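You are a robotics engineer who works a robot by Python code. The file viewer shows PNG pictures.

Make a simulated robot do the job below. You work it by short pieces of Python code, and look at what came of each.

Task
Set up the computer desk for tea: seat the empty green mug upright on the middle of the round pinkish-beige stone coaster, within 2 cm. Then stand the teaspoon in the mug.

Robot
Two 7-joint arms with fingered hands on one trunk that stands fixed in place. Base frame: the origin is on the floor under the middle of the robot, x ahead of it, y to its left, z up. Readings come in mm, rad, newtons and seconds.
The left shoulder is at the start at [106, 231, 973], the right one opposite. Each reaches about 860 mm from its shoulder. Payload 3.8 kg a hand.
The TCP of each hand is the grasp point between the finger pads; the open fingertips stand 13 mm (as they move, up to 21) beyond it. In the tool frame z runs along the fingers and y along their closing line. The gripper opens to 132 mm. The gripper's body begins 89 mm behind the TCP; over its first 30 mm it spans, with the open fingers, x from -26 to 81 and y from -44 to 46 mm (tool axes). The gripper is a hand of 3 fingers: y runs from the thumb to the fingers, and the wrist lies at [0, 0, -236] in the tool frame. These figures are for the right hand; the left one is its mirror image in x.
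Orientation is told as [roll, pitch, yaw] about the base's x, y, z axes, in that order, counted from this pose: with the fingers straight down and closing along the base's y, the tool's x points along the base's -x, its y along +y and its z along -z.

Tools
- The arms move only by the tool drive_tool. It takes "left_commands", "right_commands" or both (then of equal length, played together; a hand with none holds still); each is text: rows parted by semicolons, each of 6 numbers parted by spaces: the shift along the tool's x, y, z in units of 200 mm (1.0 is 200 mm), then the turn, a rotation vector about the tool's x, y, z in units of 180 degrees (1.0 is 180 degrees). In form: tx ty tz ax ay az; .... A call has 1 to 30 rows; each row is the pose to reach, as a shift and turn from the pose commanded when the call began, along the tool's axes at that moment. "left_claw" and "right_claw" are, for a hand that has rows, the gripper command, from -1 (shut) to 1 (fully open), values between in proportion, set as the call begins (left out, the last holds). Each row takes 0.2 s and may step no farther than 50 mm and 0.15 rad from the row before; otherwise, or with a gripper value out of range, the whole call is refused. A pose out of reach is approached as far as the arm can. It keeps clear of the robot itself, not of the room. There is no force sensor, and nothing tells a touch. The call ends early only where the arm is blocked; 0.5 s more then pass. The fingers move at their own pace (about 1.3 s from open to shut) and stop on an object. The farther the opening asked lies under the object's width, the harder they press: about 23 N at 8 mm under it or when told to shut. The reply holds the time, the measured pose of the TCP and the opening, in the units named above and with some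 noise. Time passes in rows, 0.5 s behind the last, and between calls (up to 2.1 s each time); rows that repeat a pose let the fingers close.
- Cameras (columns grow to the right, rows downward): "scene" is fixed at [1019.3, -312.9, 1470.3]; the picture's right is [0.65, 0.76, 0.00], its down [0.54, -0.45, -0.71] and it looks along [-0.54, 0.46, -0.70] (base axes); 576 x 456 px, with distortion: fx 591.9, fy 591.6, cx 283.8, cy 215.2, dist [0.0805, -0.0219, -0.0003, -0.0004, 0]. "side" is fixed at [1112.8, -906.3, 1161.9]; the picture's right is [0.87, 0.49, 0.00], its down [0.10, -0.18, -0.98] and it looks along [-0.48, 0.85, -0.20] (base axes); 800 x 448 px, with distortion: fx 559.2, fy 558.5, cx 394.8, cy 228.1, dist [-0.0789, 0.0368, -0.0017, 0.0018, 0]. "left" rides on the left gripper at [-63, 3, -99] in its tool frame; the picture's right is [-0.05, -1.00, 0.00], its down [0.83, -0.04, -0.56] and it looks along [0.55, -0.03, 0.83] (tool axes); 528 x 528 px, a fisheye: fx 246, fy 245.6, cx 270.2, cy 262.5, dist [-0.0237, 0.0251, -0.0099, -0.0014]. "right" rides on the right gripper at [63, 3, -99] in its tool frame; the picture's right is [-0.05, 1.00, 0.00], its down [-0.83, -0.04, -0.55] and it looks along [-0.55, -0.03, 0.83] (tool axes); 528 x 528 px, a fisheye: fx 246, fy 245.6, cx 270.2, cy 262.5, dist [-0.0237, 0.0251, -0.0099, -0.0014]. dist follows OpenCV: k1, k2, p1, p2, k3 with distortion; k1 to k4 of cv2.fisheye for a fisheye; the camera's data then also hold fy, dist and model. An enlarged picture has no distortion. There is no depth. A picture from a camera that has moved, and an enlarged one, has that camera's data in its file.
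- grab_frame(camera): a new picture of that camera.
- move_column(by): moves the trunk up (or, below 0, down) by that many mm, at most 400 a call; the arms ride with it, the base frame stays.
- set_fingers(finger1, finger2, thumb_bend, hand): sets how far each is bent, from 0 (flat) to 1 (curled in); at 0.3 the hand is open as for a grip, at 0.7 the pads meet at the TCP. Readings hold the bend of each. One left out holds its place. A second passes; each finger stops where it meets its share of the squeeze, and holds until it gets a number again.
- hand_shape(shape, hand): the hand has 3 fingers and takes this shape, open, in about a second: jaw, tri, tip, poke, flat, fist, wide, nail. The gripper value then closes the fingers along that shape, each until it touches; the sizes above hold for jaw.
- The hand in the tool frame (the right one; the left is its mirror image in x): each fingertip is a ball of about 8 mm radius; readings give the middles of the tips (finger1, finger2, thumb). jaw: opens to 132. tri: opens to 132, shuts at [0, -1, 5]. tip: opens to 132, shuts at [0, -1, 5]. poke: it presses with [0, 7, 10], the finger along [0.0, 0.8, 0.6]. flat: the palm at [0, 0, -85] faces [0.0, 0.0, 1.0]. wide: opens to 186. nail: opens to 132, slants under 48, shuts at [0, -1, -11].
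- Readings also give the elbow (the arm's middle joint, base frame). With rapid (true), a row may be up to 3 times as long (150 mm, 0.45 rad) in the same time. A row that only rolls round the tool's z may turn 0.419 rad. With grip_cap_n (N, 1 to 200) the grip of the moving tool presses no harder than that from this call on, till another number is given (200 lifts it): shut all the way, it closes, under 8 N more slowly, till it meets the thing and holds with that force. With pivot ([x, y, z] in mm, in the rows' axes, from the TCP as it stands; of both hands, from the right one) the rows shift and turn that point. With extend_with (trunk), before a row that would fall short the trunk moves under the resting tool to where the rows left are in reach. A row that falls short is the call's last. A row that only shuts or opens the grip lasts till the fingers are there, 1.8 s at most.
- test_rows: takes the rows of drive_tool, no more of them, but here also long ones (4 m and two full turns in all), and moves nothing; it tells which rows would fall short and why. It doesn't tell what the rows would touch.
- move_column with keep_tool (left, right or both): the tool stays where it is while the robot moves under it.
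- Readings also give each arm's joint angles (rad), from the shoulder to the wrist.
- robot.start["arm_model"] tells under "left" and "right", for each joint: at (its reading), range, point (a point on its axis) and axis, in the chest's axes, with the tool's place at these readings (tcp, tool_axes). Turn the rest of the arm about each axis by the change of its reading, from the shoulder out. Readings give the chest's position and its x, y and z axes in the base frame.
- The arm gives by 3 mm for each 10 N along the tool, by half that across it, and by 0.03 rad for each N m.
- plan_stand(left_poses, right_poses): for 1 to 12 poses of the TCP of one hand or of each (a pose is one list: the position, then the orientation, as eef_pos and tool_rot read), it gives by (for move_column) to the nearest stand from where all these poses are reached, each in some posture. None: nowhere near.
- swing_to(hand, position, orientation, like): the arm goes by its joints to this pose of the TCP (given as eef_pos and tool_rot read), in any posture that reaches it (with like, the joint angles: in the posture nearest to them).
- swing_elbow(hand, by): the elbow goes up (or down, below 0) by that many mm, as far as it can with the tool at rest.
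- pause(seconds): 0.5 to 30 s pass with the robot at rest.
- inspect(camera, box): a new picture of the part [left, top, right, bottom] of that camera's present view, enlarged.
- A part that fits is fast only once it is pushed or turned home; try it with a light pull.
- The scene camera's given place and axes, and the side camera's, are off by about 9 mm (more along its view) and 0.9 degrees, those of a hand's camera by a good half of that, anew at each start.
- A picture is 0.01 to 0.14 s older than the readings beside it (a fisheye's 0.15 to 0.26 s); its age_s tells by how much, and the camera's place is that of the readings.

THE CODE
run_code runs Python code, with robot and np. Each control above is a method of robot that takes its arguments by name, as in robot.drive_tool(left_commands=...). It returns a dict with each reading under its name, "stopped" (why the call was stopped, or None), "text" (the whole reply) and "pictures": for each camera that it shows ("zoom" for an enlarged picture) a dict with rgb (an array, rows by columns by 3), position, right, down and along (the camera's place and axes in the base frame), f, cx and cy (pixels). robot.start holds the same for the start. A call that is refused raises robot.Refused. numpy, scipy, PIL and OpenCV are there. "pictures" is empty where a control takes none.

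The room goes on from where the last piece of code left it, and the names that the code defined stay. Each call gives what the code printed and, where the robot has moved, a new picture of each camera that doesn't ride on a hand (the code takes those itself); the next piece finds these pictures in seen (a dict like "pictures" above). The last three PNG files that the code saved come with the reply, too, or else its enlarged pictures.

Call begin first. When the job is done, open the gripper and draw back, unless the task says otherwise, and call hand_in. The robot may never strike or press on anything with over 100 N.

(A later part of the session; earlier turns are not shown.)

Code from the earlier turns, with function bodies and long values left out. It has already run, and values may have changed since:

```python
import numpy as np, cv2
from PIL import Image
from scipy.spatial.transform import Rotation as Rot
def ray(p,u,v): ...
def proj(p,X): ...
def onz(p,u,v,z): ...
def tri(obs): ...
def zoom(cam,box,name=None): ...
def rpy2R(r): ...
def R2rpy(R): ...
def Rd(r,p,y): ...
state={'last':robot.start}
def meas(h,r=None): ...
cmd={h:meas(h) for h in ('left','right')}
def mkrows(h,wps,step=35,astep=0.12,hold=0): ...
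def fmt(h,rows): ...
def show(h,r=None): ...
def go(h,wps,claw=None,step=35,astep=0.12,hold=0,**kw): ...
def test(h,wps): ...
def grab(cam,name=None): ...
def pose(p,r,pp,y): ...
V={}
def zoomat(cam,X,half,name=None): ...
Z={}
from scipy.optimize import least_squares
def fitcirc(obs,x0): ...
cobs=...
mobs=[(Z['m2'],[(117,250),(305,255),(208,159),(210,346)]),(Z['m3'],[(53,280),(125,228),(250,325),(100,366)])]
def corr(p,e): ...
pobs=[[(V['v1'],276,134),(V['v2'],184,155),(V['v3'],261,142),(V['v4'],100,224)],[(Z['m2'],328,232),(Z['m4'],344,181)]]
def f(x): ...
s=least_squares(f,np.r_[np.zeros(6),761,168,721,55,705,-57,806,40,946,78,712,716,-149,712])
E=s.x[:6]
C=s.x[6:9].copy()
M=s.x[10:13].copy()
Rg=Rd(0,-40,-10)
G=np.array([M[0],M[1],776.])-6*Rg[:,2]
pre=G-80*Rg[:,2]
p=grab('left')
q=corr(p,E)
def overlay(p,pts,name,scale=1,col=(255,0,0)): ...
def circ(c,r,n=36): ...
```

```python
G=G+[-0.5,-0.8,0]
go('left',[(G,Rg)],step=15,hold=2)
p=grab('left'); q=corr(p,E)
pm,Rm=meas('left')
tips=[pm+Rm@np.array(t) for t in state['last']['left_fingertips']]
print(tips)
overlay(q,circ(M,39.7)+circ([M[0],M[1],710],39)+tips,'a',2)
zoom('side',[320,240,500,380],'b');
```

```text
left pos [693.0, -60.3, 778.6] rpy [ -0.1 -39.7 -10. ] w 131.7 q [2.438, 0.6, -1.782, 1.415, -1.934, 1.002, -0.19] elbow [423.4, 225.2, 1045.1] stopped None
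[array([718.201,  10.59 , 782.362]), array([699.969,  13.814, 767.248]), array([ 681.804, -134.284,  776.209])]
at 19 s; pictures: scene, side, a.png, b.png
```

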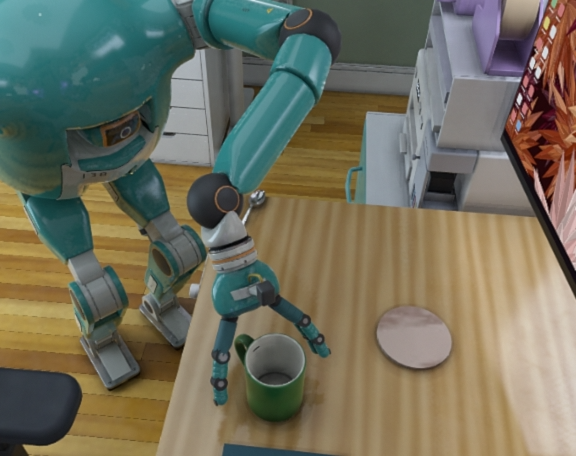

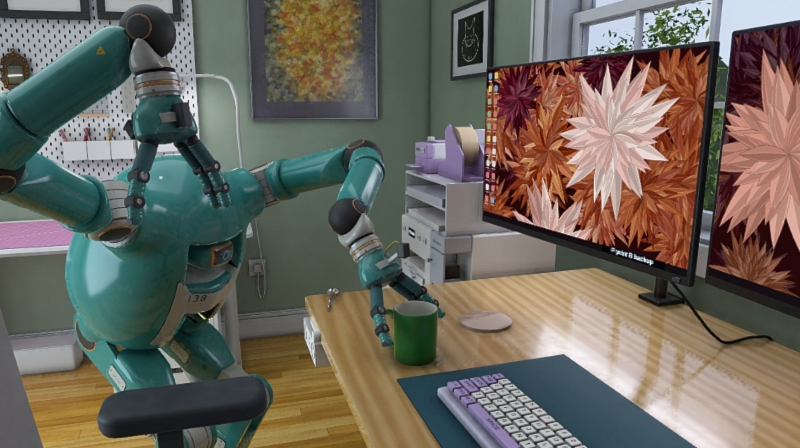

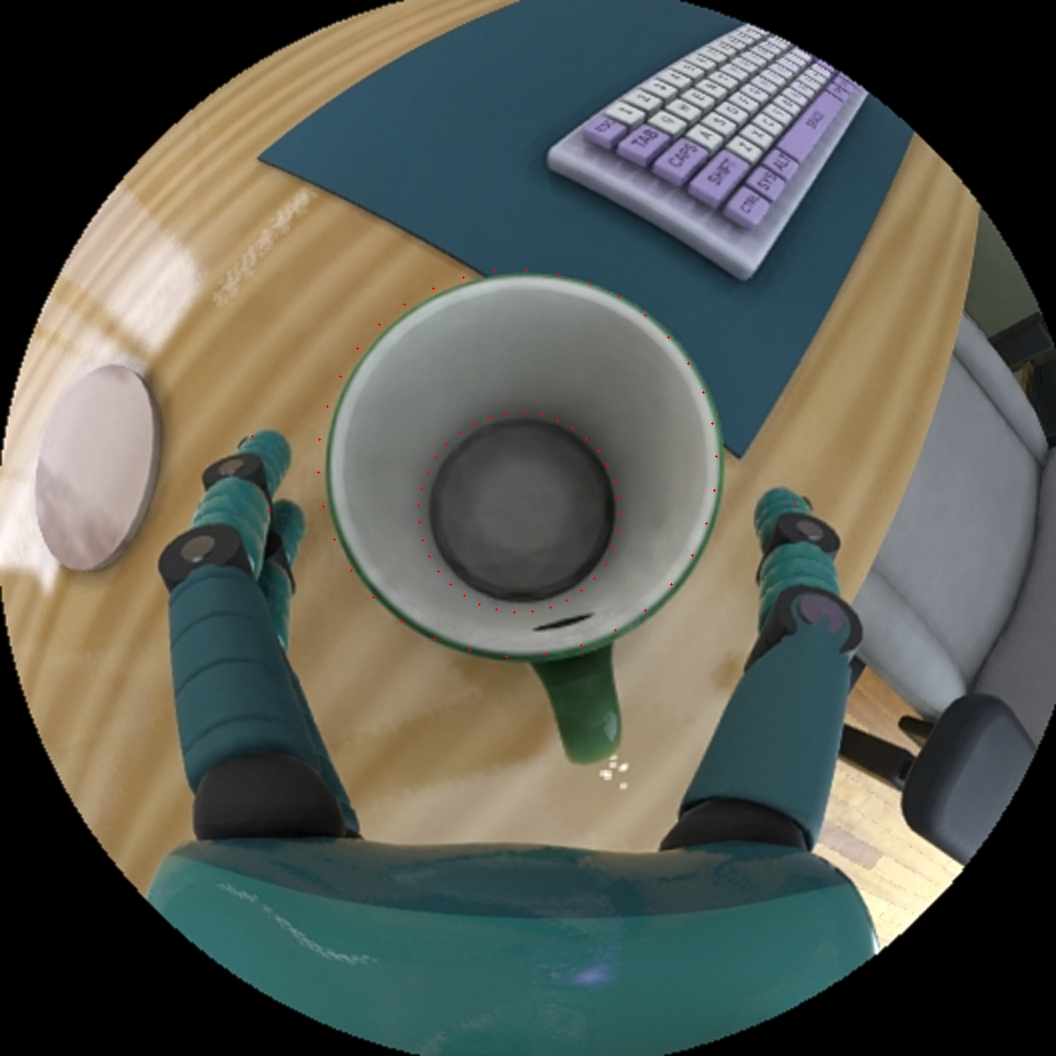

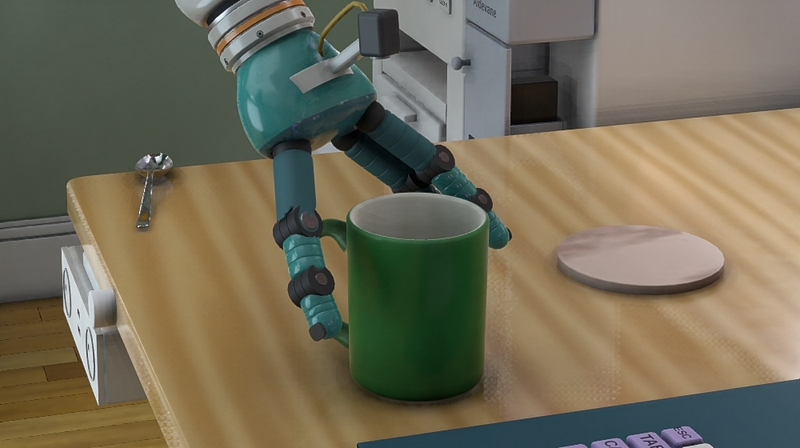

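```python
go('left',[(G,Rg)],claw=0.36,hold=1)
go('left',[(G,Rg)],claw=-1,hold=4,grip_cap_n=22)
print(state['last']['left_fingertips'],state['last']['left_bend'])
pg,Rgm=meas('left')
P0=grab('left')
go('left',[(G+[0,0,28],Rg)],step=8,hold=3)
print(state['last']['left_fingertips'])
P1=grab('left')
Image.fromarray(np.hstack([P0['rgb'],P1['rgb']])).save('a.png')
zoom('side',[320,240,500,380],'b');
```

```text
left pos [693.0, -60.2, 778.6] rpy [ -0.1 -39.7 -10. ] w 87.3 q [2.44, 0.6, -1.782, 1.415, -1.934, 1.002, -0.19] elbow [423.4, 225.2, 1045.1] stopped None
left pos [693.0, -60.1, 778.2] rpy [ -0.1 -39.7 -10. ] w 68.3 q [2.438, 0.6, -1.782, 1.415, -1.934, 1.002, -0.19] elbow [423.4, 225.2, 1045.1] stopped None
[[-12.1, 43.3, 5.3], [12.5, 41.2, 4.8], [0.0, -44.6, 3.9]] [0.49, 0.5, 0.49]
left pos [692.1, -61.4, 809.0] rpy [ -0.1 -39.7 -10. ] w 68.3 q [2.478, 0.621, -1.754, 1.417, -1.885, 1.037, -0.236] elbow [421.3, 229.4, 1057.1] stopped None
[[-12.1, 43.3, 5.3], [12.5, 41.2, 4.8], [0.0, -44.6, 3.9]]
at 24 s; pictures: scene, side, a.png, b.png
```

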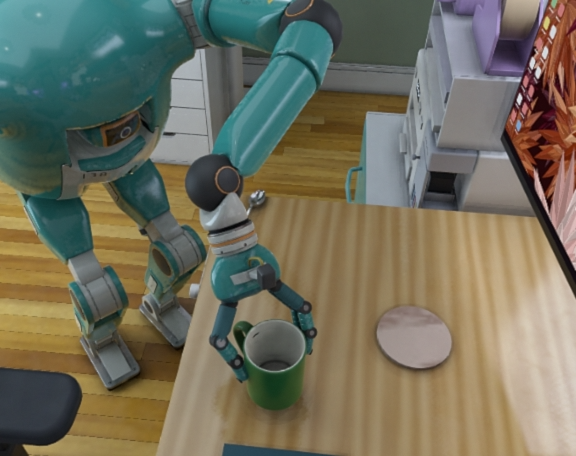

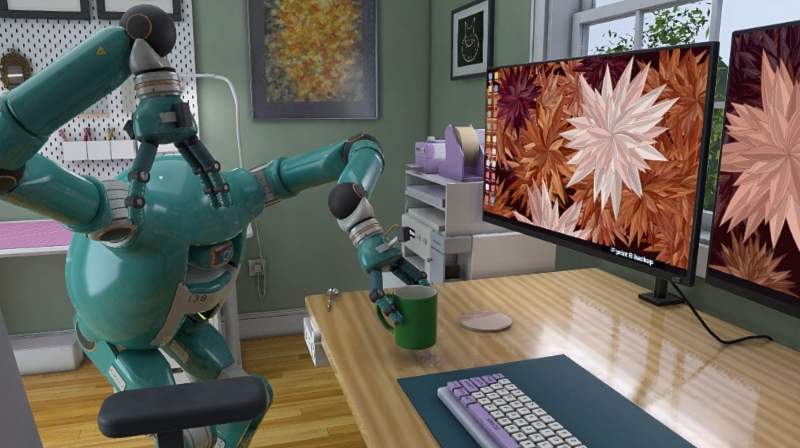

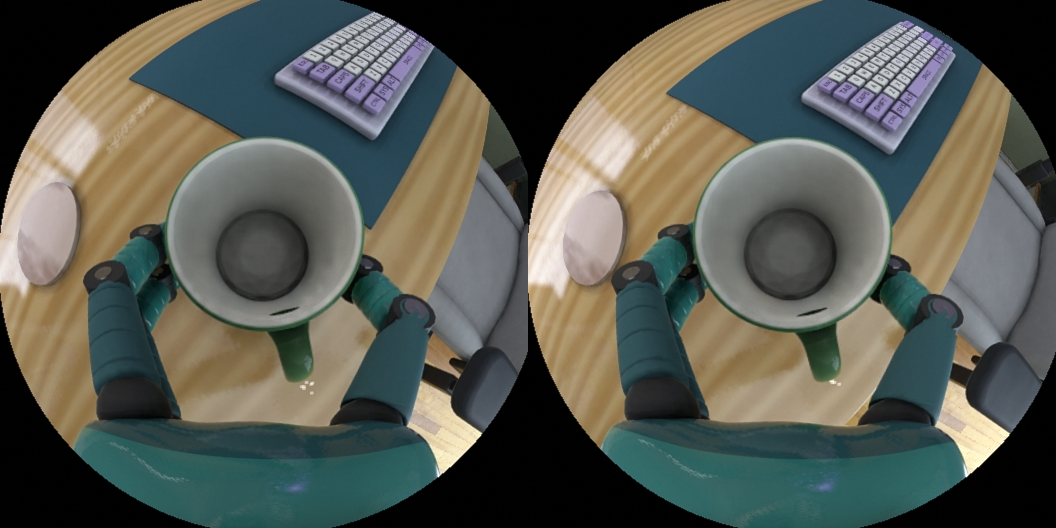

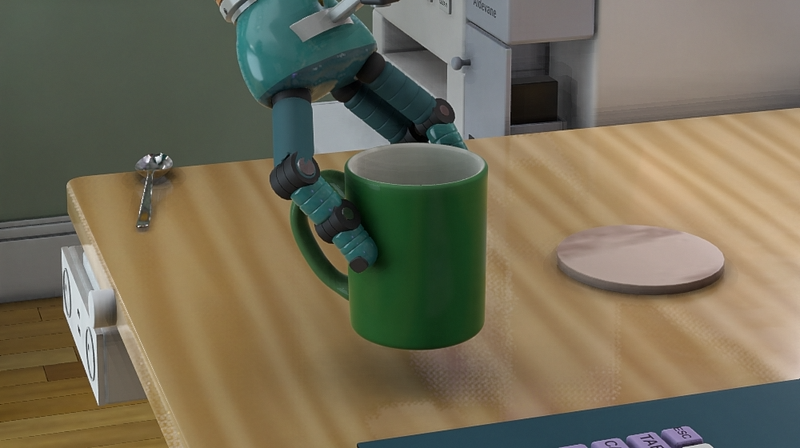

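```python
off=np.array([697,-60.5])-pg[:2]
T=np.array([C[0]-0.7-off[0],C[1]-0.8-off[1],0])
go('left',[(G+[0,0,45],Rg),(T+[0,0,825],Rg),(T+[0,0,808],Rg)],step=18,hold=3)
p=grab('left'); q=corr(p,E)
overlay(q,circ(C,54.9),'a',2)
zoom('side',[420,240,560,360],'b'); zoom('scene',[340,240,500,400],'c');
```

```text
left pos [751.0, 161.0, 808.4] rpy [ -0.1 -39.7 -10. ] w 68.2 q [2.361, 1.103, -1.765, 1.504, -1.819, 0.843, -0.642] elbow [383.8, 383.7, 1046.5] stopped None
at 28 s; pictures: scene, side, a.png, b.png, c.png
```

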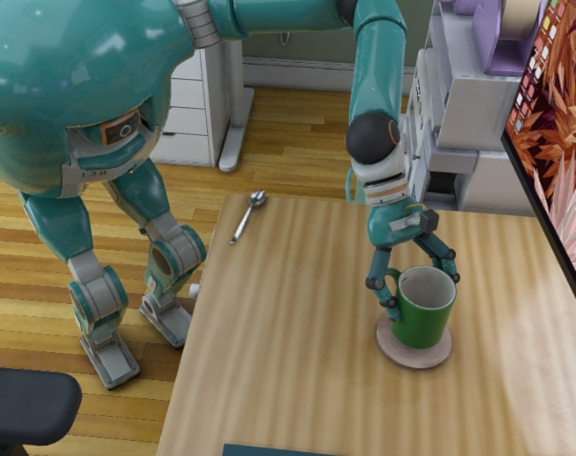

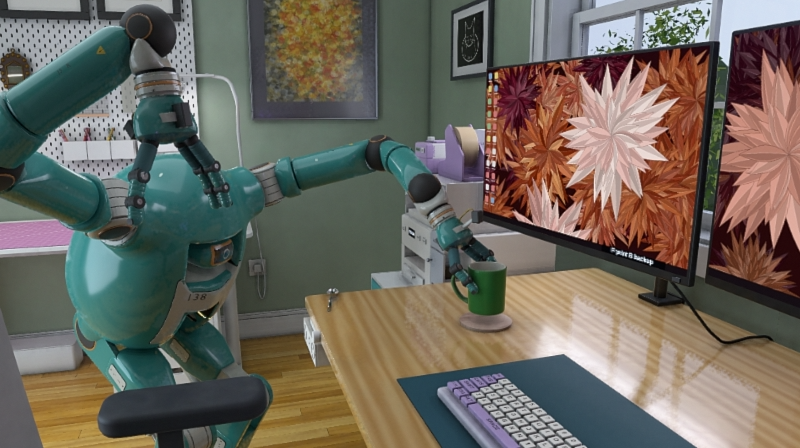

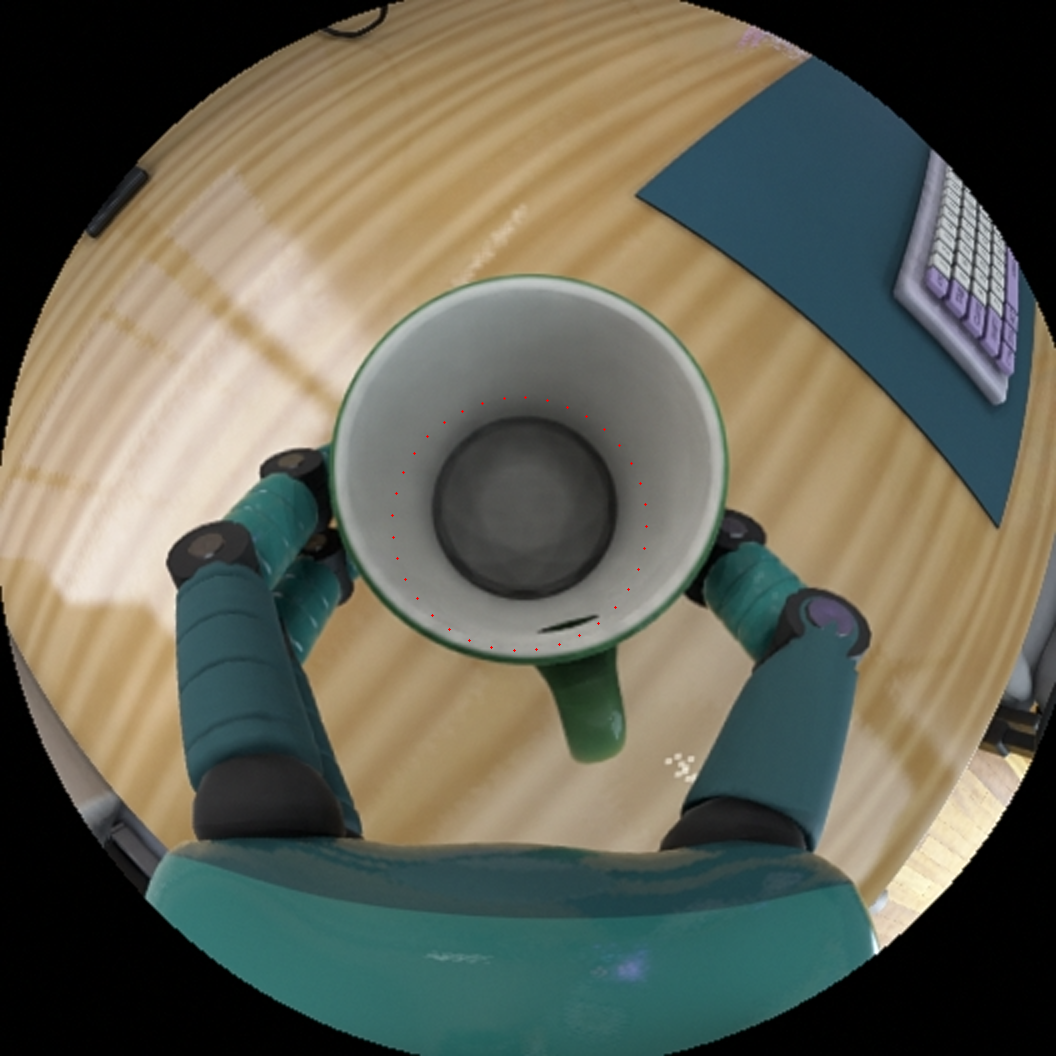

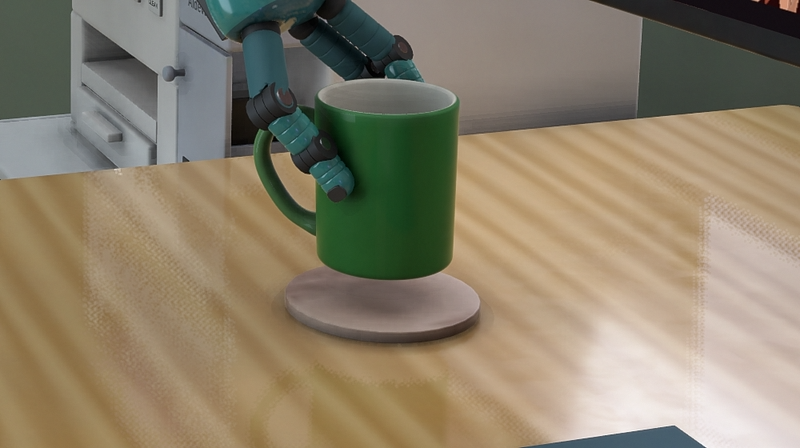

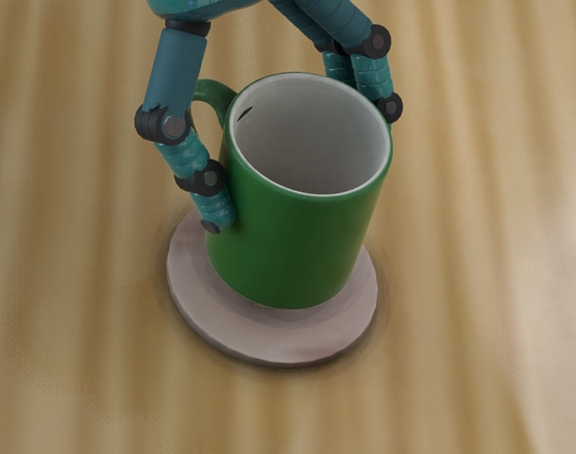

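```python
T=T+[-1,0.5,0]
go('left',[(T+[0,0,792],Rg)],step=5,hold=1)
go('left',[(T+[0,0,785.5],Rg)],step=2,hold=2)
P2=grab('left')
Image.fromarray(np.hstack([P1['rgb'],P2['rgb']])).save('a.png')
zoom('side',[440,260,530,345],'b'); zoom('scene',[340,240,500,400],'c');
```

```text
left pos [749.0, 163.3, 790.1] rpy [ -0.1 -39.7 -10. ] w 68.2 q [2.346, 1.1, -1.794, 1.517, -1.85, 0.808, -0.607] elbow [381.7, 384.0, 1043.1] stopped None
left pos [749.0, 163.4, 787.1] rpy [ -0.1 -39.9  -9.9] w 68.2 q [2.335, 1.1, -1.794, 1.517, -1.861, 0.801, -0.6] elbow [384.9, 387.7, 1043.3] stopped None
at 31 s; pictures: scene, side, a.png, b.png, c.png
```

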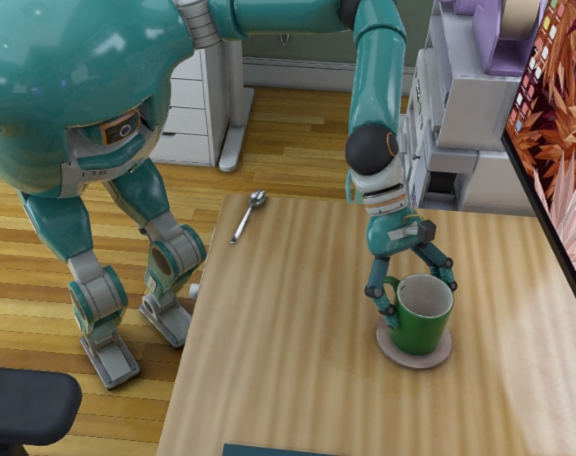

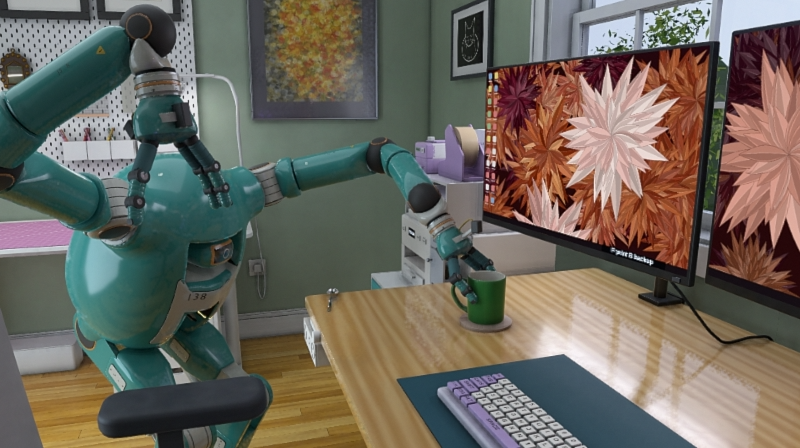

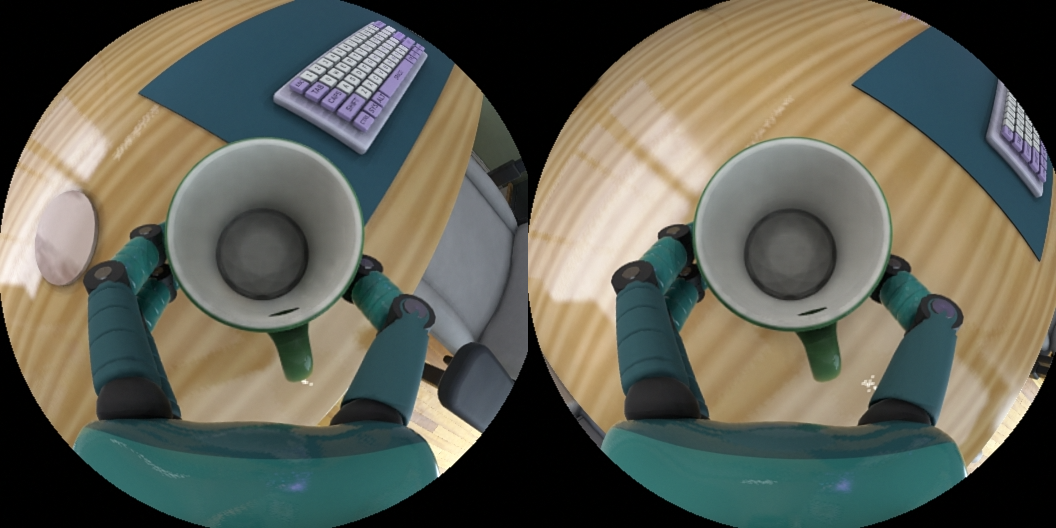

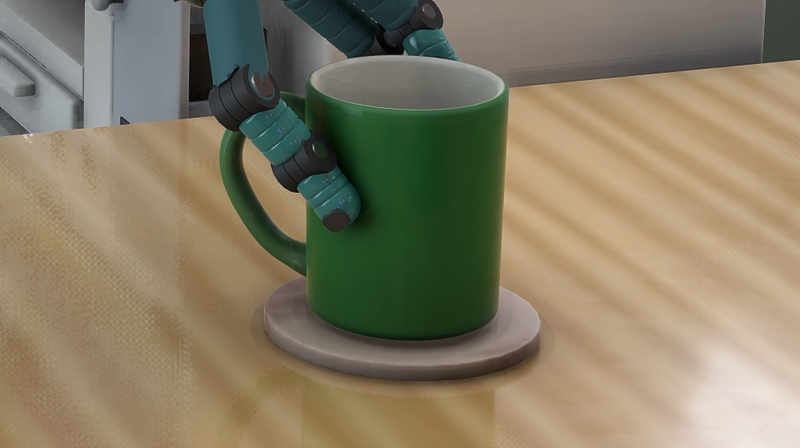

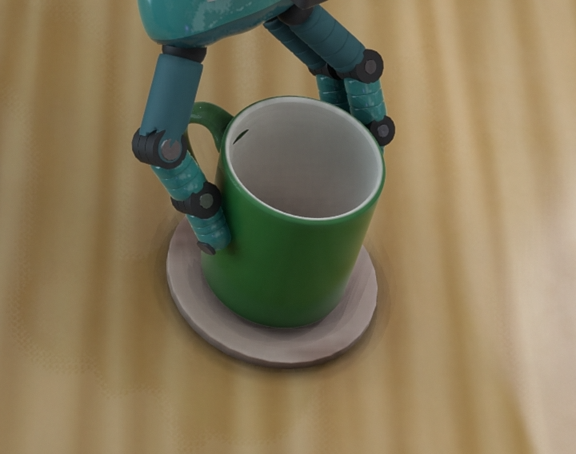

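```python
go('left',[(T+[0,0,784.3],Rg)],step=2,hold=2)
zoom('side',[440,260,530,345],'a')
go('left',[(T+[0,0,784.3],Rg)],claw=0.25,hold=2)
go('left',[(T+[0,0,784.3],Rg)],claw=1,hold=3)
go('left',[(T+[0,0,784.3]-110*Rg[:,2],Rg)],step=18,hold=2)
zoom('side',[440,260,530,345],'b')
p=grab('left'); q=corr(p,E)
M2=np.array([C[0],C[1],813.5])
overlay(q,circ(C,54.9)+circ(M2,39.7),'c',2)
```

```text
left pos [749.3, 163.3, 786.7] rpy [  0.  -39.8 -10. ] w 68.2 q [2.335, 1.1, -1.794, 1.515, -1.861, 0.799, -0.602] elbow [385.0, 387.3, 1041.8] stopped None
left pos [748.9, 165.4, 783.7] rpy [  0.  -39.8 -10. ] w 81.9 q [2.332, 1.098, -1.794, 1.515, -1.864, 0.798, -0.599] elbow [389.2, 385.7, 1039.8] stopped None
left pos [749.0, 165.5, 783.7] rpy [  0.  -39.8 -10. ] w 131.5 q [2.332, 1.098, -1.794, 1.515, -1.864, 0.798, -0.599] elbow [389.2, 385.7, 1039.8] stopped None
left pos [678.9, 175.5, 869.1] rpy [  0.  -39.8 -10. ] w 131.5 q [2.541, 1.302, -1.782, 1.815, -1.794, 0.976, -0.56] elbow [334.9, 429.1, 1082.6] stopped None
at 36 s; pictures: scene, side, a.png, b.png, c.png
```

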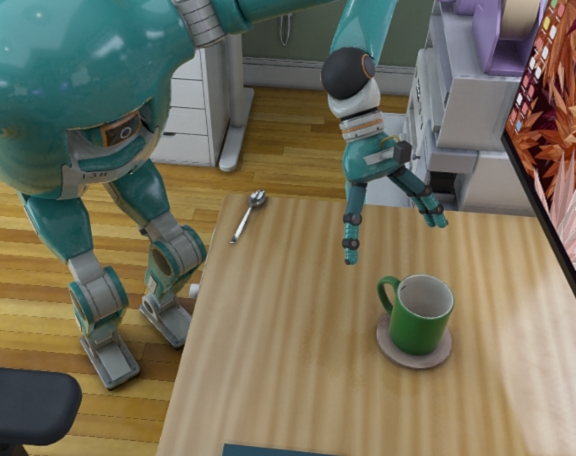

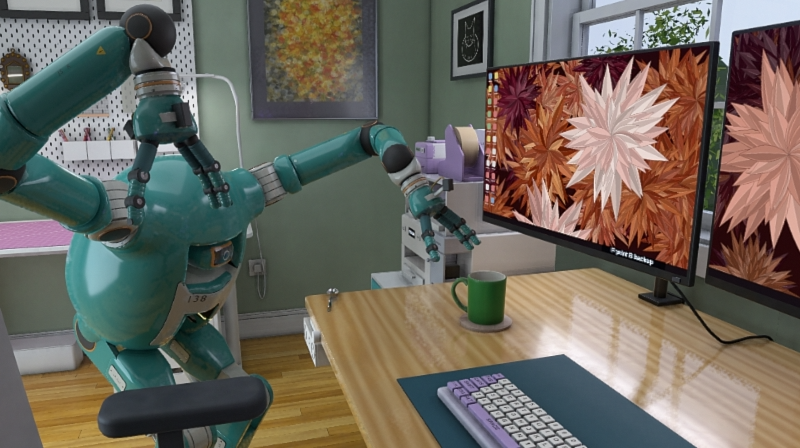

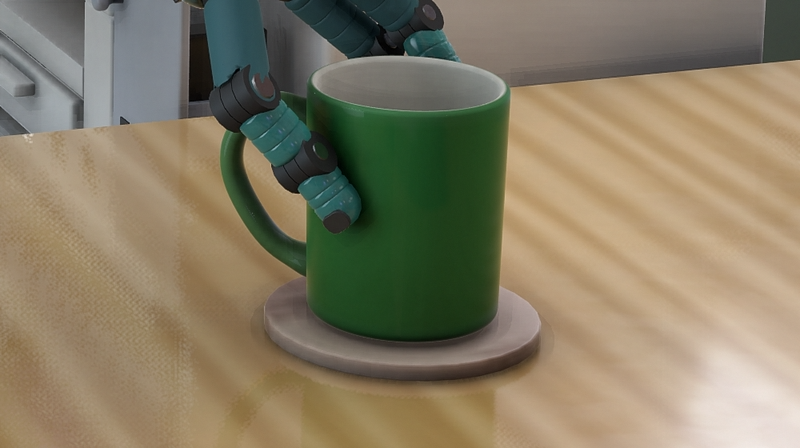

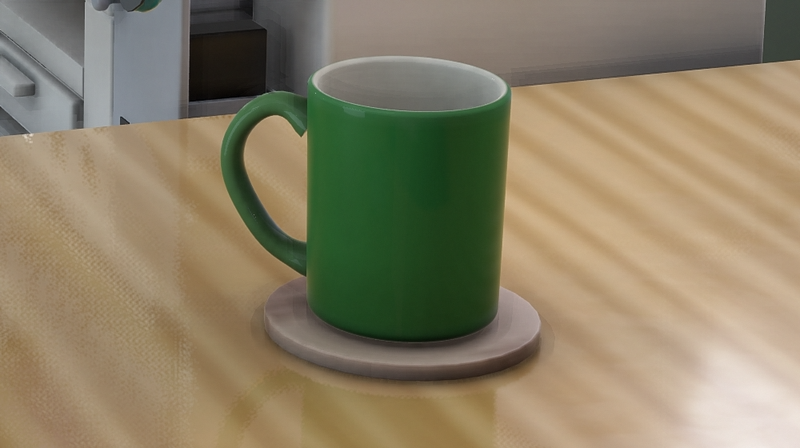

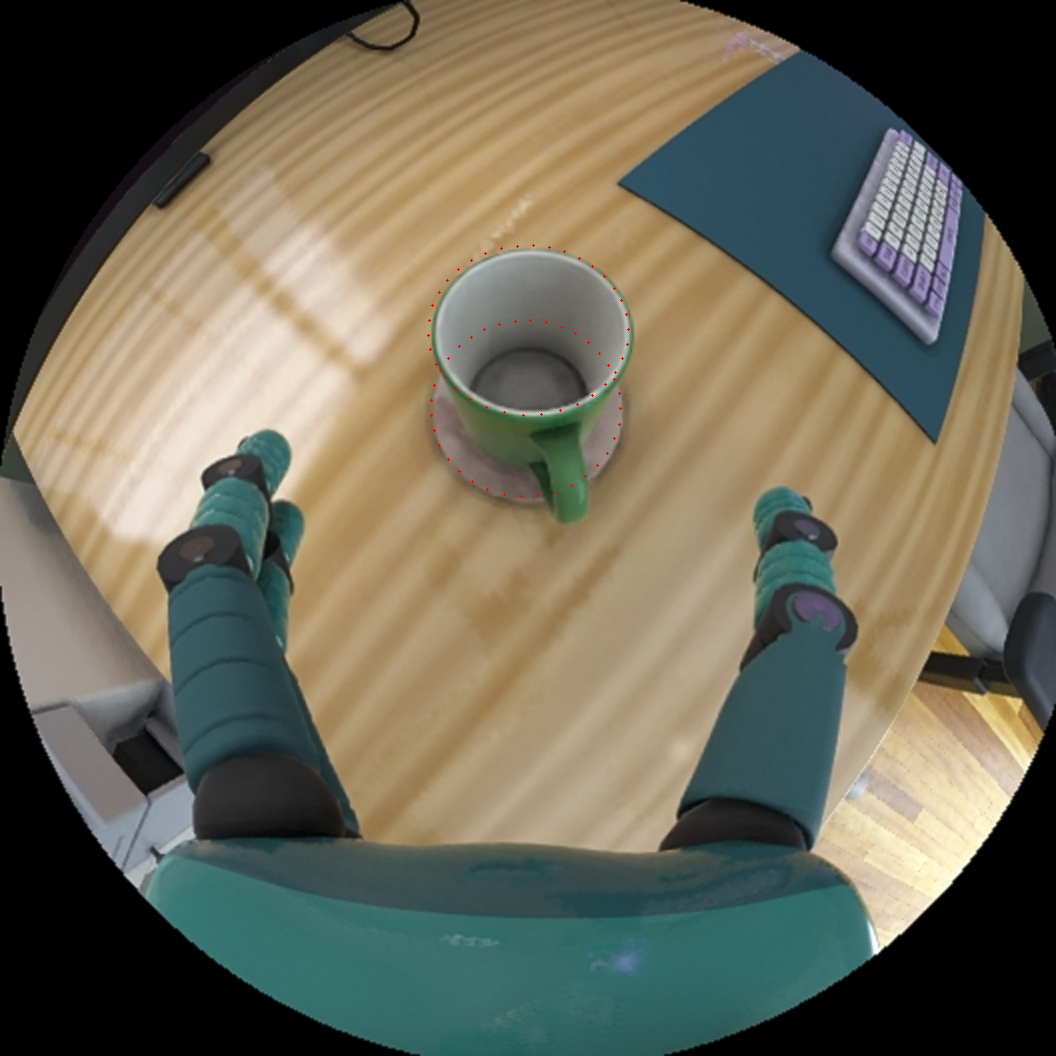

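```python
M2=np.array([752.5,162,814.])
SP=np.array([395,122,714.])
w=[([560,150,900],Rd(0,-25,-30)),([425,80,830],Rd(0,-20,-60))]
test('left',w+[([410,90,725],Rd(0,0,-60))])
go('left',w,hold=2)
V['s1']=grab('left','a')
Z['s1']=zoomat('left',SP,90,'b')
```

```text
every row is in reach
left fingertips at the last pose, as now bent (base frame): [[480.0, 117.0, 720.0], [468.0, 137.0, 720.0], [345.0, 53.0, 721.0]]
left pos [423.5, 78.4, 829.6] rpy [ -0.1 -19.8 -60. ] w 131.5 q [2.597, 1.346, -1.667, 2.328, -1.344, 1.065, -1.115] elbow [320.6, 435.6, 1097.4] stopped None
at 39 s; pictures: scene, side, a.png, b.png
```

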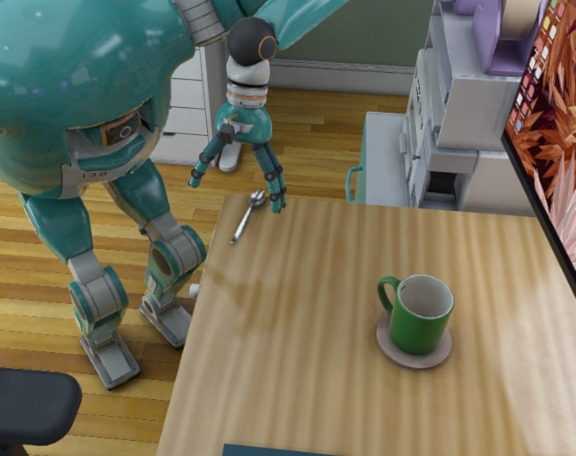

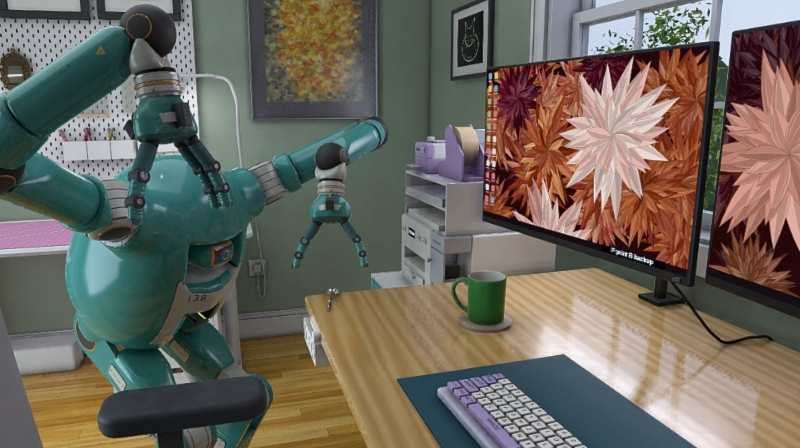

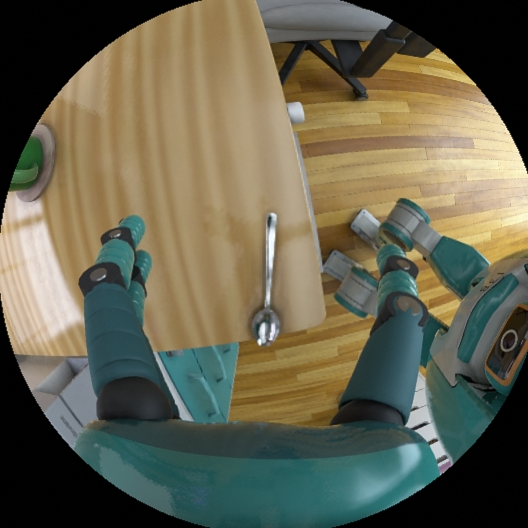

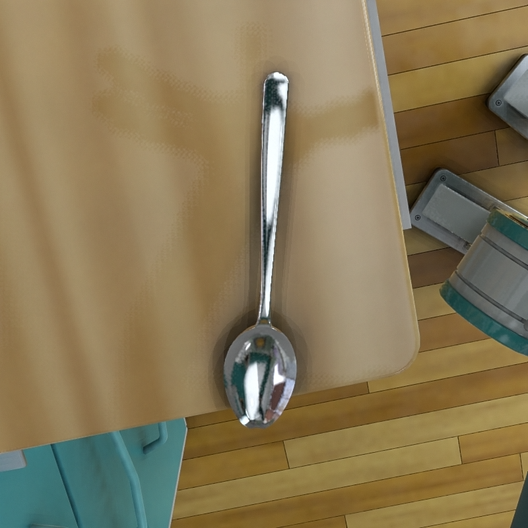

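```python
w=[([440,130,790],Rd(-25,-25,-60))]
test('left',w)
go('left',w,hold=2)
V['s2']=grab('left')
Z['s2']=zoomat('left',SP,100,'a')
w=[([385,70,790],Rd(22,-25,-60))]
test('left',w)
go('left',w,hold=2)
V['s3']=grab('left')
Z['s3']=zoomat('left',SP,100,'b')
Image.fromarray(np.hstack([V['s2']['rgb'],V['s3']['rgb']])).save('c.png')
print(V['s2']['position'],V['s3']['position'])
```

```text
every row is in reach
left fingertips at the last pose, as now bent (base frame): [[510.0, 140.0, 763.0], [499.0, 159.0, 752.0], [374.0, 105.0, 816.0]]
left pos [440.3, 129.7, 789.1] rpy [-25.2 -25.  -59.9] w 131.5 q [2.253, 1.52, -1.625, 2.053, -0.85, 1.033, -1.93] elbow [299.0, 487.9, 1037.0] stopped None
left hand would fall short: row 2 (row 2: joint 4 at its end (1 is at the shoulder); short by 34.0 mm and 0.349 rad; the last pose is in reach with the trunk moved by -100.0 mm; with extend_with the robot looks for a place from which the rows are in reach)
left fingertips at the last pose, as now bent (base frame): [[447.0, 104.0, 816.0], [436.0, 123.0, 806.0], [334.0, 24.0, 761.0]]
!! time_s: 41.3
left_eef_pos: [408.7, 95.0, 790.8]
left_tool_rot: [0.039, -0.437, -1.047]
left_width: 131.5
left_shape: jaw
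left_bend: [0.3, 0.3, 0.29]
left_fingertips: [[-12.7, 74.0, 4.9], [11.6, 74.3, 5.7], [1.0, -74.6, 4.9]]
left_joint angles: [2.522, 1.447, -1.744, 2.51, -1.63, 0.937, -0.967]
left_elbow: [306.9, 463.9, 1079.3]
left hand out of reach, approached as far as the arm can: row 5 (row 5: joint 4 at its end (1 is at the shoulder); short by 11.0 mm and 0.105 rad)
right_eef_pos: [498.1, -381.3, 1028.5]
right_tool_rot: [-0.001, -0.173, 0.002]
right_width: 131.9
right_shape: jaw
right_bend: [0.3, 0.3, 0.3]
right_fingertips: [[12.5, 74.2, 4.4], [-12.4, 74.0, 4.7], [-0.3, -74.6, 3.7]]
right_joint angles: [2.709, 1.655, -1.412, 1.58, 1.873, -1.986, -1.012]
right_elbow: [241.4, -498.1, 1093.2]
left joints allow a turn about the tool's z of: [1.92, -3.84]
trunk travel left (down, up): [-250.0, 232.0]
chest position: [63.7, -0.1, 956.9]
chest axes: [[0.8167, -0.0001, -0.577], [0.0, 1.0, -0.0002], [0.577, 0.0001, 0.8167]]
left pos [408.7, 95.0, 790.8] rpy [  2.2 -25.  -60. ] w 131.5 q [2.522, 1.447, -1.744, 2.51, -1.63, 0.937, -0.967] elbow [306.9, 463.9, 1079.3] stopped None
[487.  136.  896.4] [414.1  83.1 908.5]
at 41 s; pictures: scene, side, a.png, b.png, c.png
```

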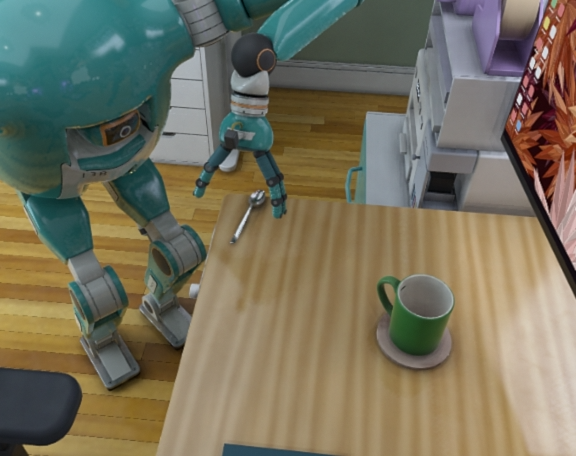

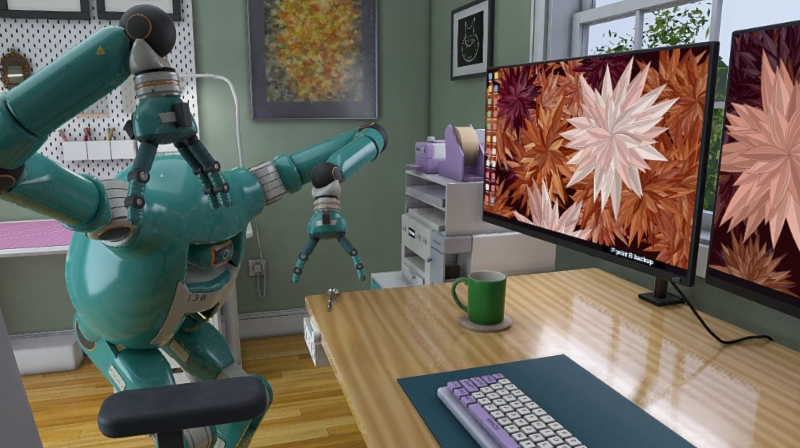

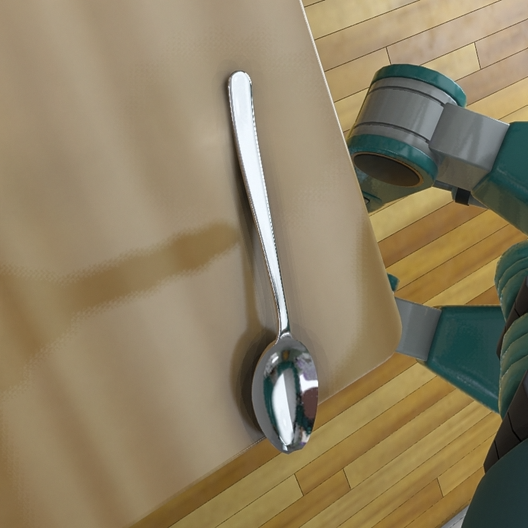

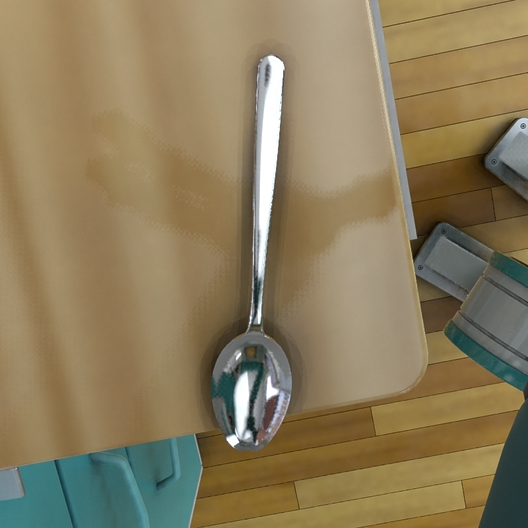

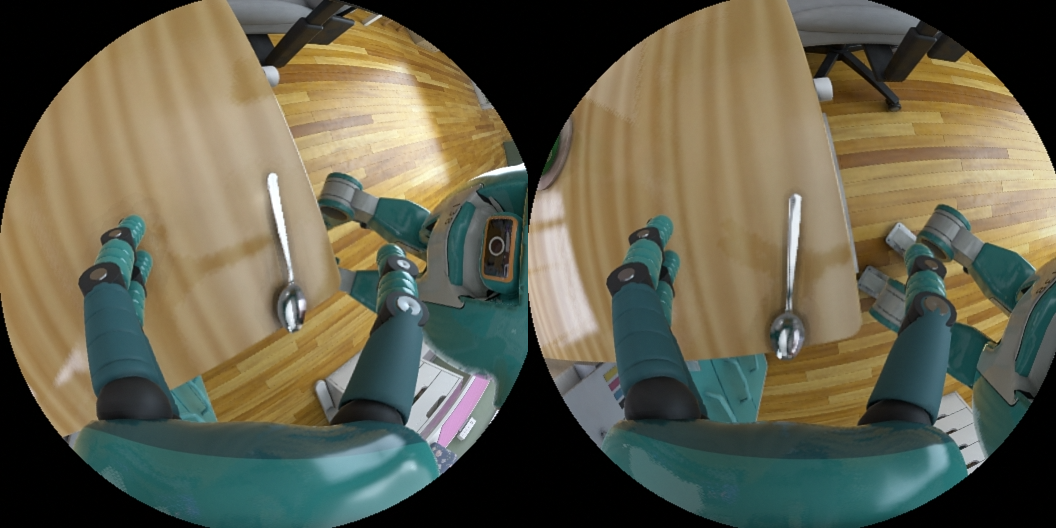

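```python
zs=[corr(Z[k],E) for k in ('s1','s2','s3')]
end=tri([(zs[0],277,72),(zs[1],238,71),(zs[2],271,55)])
neck=tri([(zs[0],264,322),(zs[1],285,335),(zs[2],255,329)])
tip=tri([(zs[0],257,428),(zs[1],291,452),(zs[2],248,449)])
print(end,neck,tip)
d=tip[0]-end[0]; print(np.linalg.norm(d),np.degrees(np.arctan2(-d[1],-d[0])))
print('desk corner',tri([(zs[0],413,366),(zs[1],399,348),(zs[2],421,384)]))
for v,(a,b) in ((90,(263,288)),(130,(261,284)),(200,(261,279))):
    A=onz(zs[0],a,v,715);B=onz(zs[0],b,v,715);print((A+B)/2,np.linalg.norm(A-B))
print('bowl w',np.linalg.norm(onz(zs[0],224,375,720)-onz(zs[0],297,375,720)))
go('left',[([415,95,800],Rd(0,0,-60))],hold=1)
r=robot.hand_shape(shape='nail',hand='left'); state['last']=r; print(r['left_fingertips'],r['left_width'])
for c in (-0.6,-0.8,-1):
    go('left',[cmd['left']],claw=c,hold=2); print(c,state['last']['left_fingertips'],state['last']['left_bend'])
    if c==-0.6: pa=grab('left'); zoom('side',[290,220,380,320],'b')
pb=grab('left'); Image.fromarray(np.hstack([pa['rgb'],pb['rgb']])).save('a.png')
zoom('side',[290,220,380,320],'c');
```

```text
(array([424.083,  66.051, 718.494]), [1.7, 0.5, 1.7]) (array([378.568, 144.648, 729.616]), [1.4, 0.5, 1.2]) (array([355.01 , 185.912, 724.213]), [1.1, 0.2, 1.0])
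138.45748949338557 -60.04637094566987
desk corner (array([311.859, 134.473, 712.373]), [1.0, 0.7, 1.2])
[419.655  70.522 715.   ] 9.02222017512506
[412.688  83.249 715.   ] 8.427845747689368
[399.09  105.938 715.   ] 6.779288939751903
bowl w 28.90619066319127
left pos [414.9, 96.7, 799.6] rpy [ -0.2   0.  -60. ] w 131.5 q [2.609, 1.129, -1.745, 2.171, -1.21, 1.29, -1.14] elbow [360.9, 382.2, 1110.2] stopped None
[[-12.7, 74.0, 4.9], [11.6, 74.3, 5.7], [1.0, -74.6, 4.9]] 131.5
left pos [415.0, 96.6, 799.5] rpy [ -0.1   0.1 -60. ] w 25.4 q [2.609, 1.129, -1.745, 2.173, -1.211, 1.288, -1.14] elbow [360.9, 382.2, 1110.2] stopped None
-0.6 [[-12.5, 20.8, -9.8], [11.6, 20.6, -10.1], [-0.7, -21.9, -12.3]] [0.67, 0.67, 0.51]
left pos [415.0, 96.6, 799.5] rpy [ -0.1   0.1 -60. ] w 11.9 q [2.609, 1.129, -1.745, 2.173, -1.211, 1.288, -1.14] elbow [360.9, 382.2, 1110.2] stopped None
-0.8 [[-11.4, 14.6, -10.6], [11.7, 14.6, -11.0], [0.1, -15.0, -12.0]] [0.72, 0.72, 0.56]
left pos [415.0, 96.6, 799.5] rpy [ -0.1   0.1 -60. ] w 0.1 q [2.609, 1.129, -1.745, 2.173, -1.211, 1.288, -1.14] elbow [360.9, 382.2, 1110.2] stopped None
-1 [[-12.4, 1.2, -12.9], [11.8, 2.7, -13.3], [-0.4, -3.1, -14.7]] [0.78, 0.78, 0.9]
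at 50 s; pictures: scene, side, b.png, a.png, c.png
```

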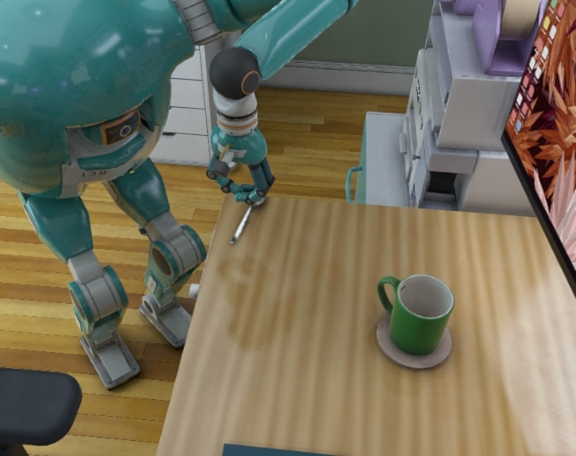

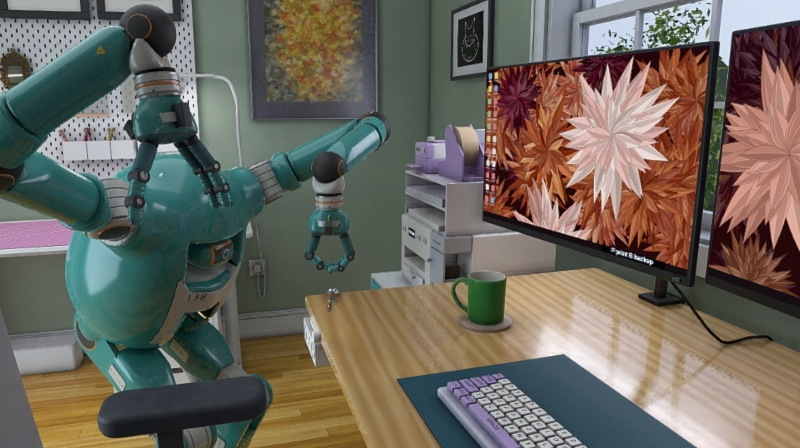

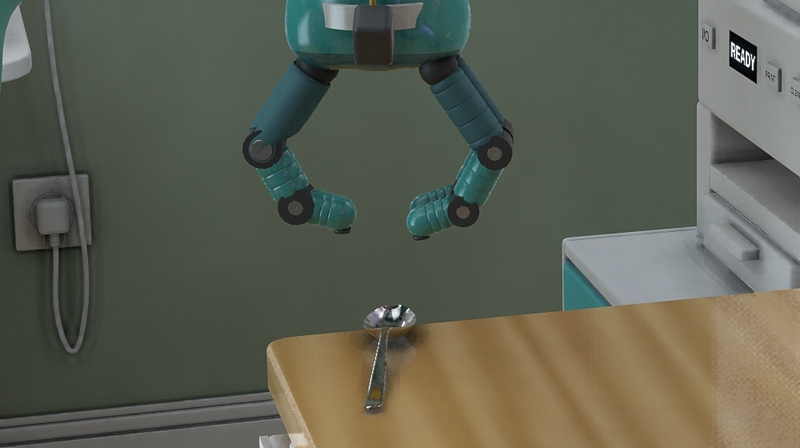

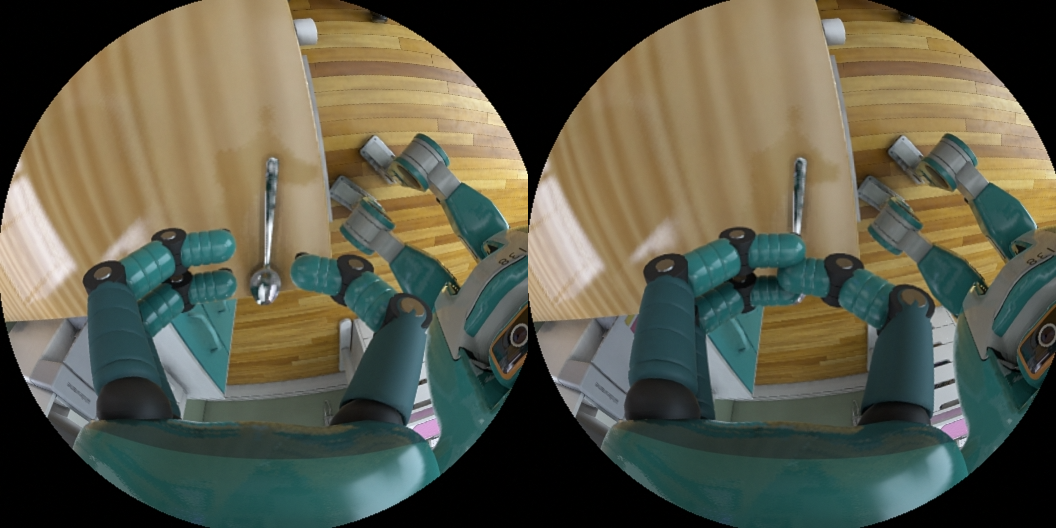

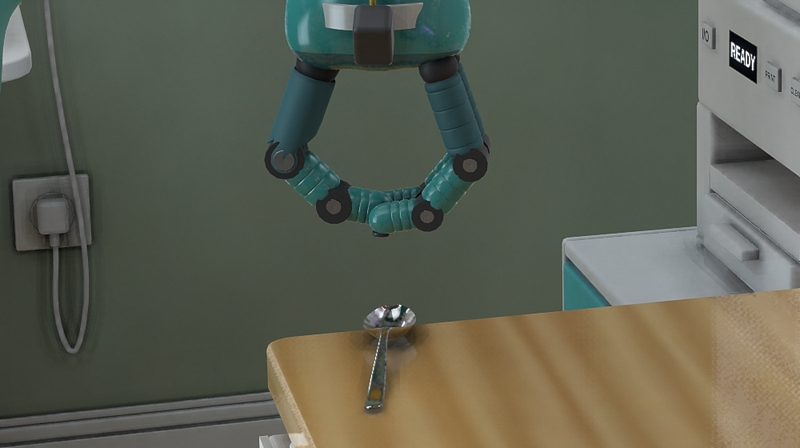

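```python
r=robot.hand_shape(shape='jaw',hand='left'); state['last']=r
w=[([520,170,800],Rd(0,0,0)),([530,185,752],Rd(0,0,30))]
test('left',w)
go('left',w,claw=1,hold=2)
V['s4']=grab('left','a')
Z['s4']=zoomat('left',[390,126,718],85,'b')
Z['s4b']=zoomat('left',[408,95,718],45,'c')
```

```text
every row is in reach
left fingertips at the last pose, as now bent (base frame): [[505.0, 252.0, 745.0], [484.0, 240.0, 746.0], [566.0, 122.0, 747.0]]
left pos [528.2, 185.2, 751.3] rpy [ 0.2  0.2 30. ] w 131.7 q [2.573, 1.21, -1.998, 1.841, -1.223, 1.204, -0.047] elbow [354.7, 407.0, 1085.3] stopped None
at 56 s; pictures: scene, side, a.png, b.png, c.png
```

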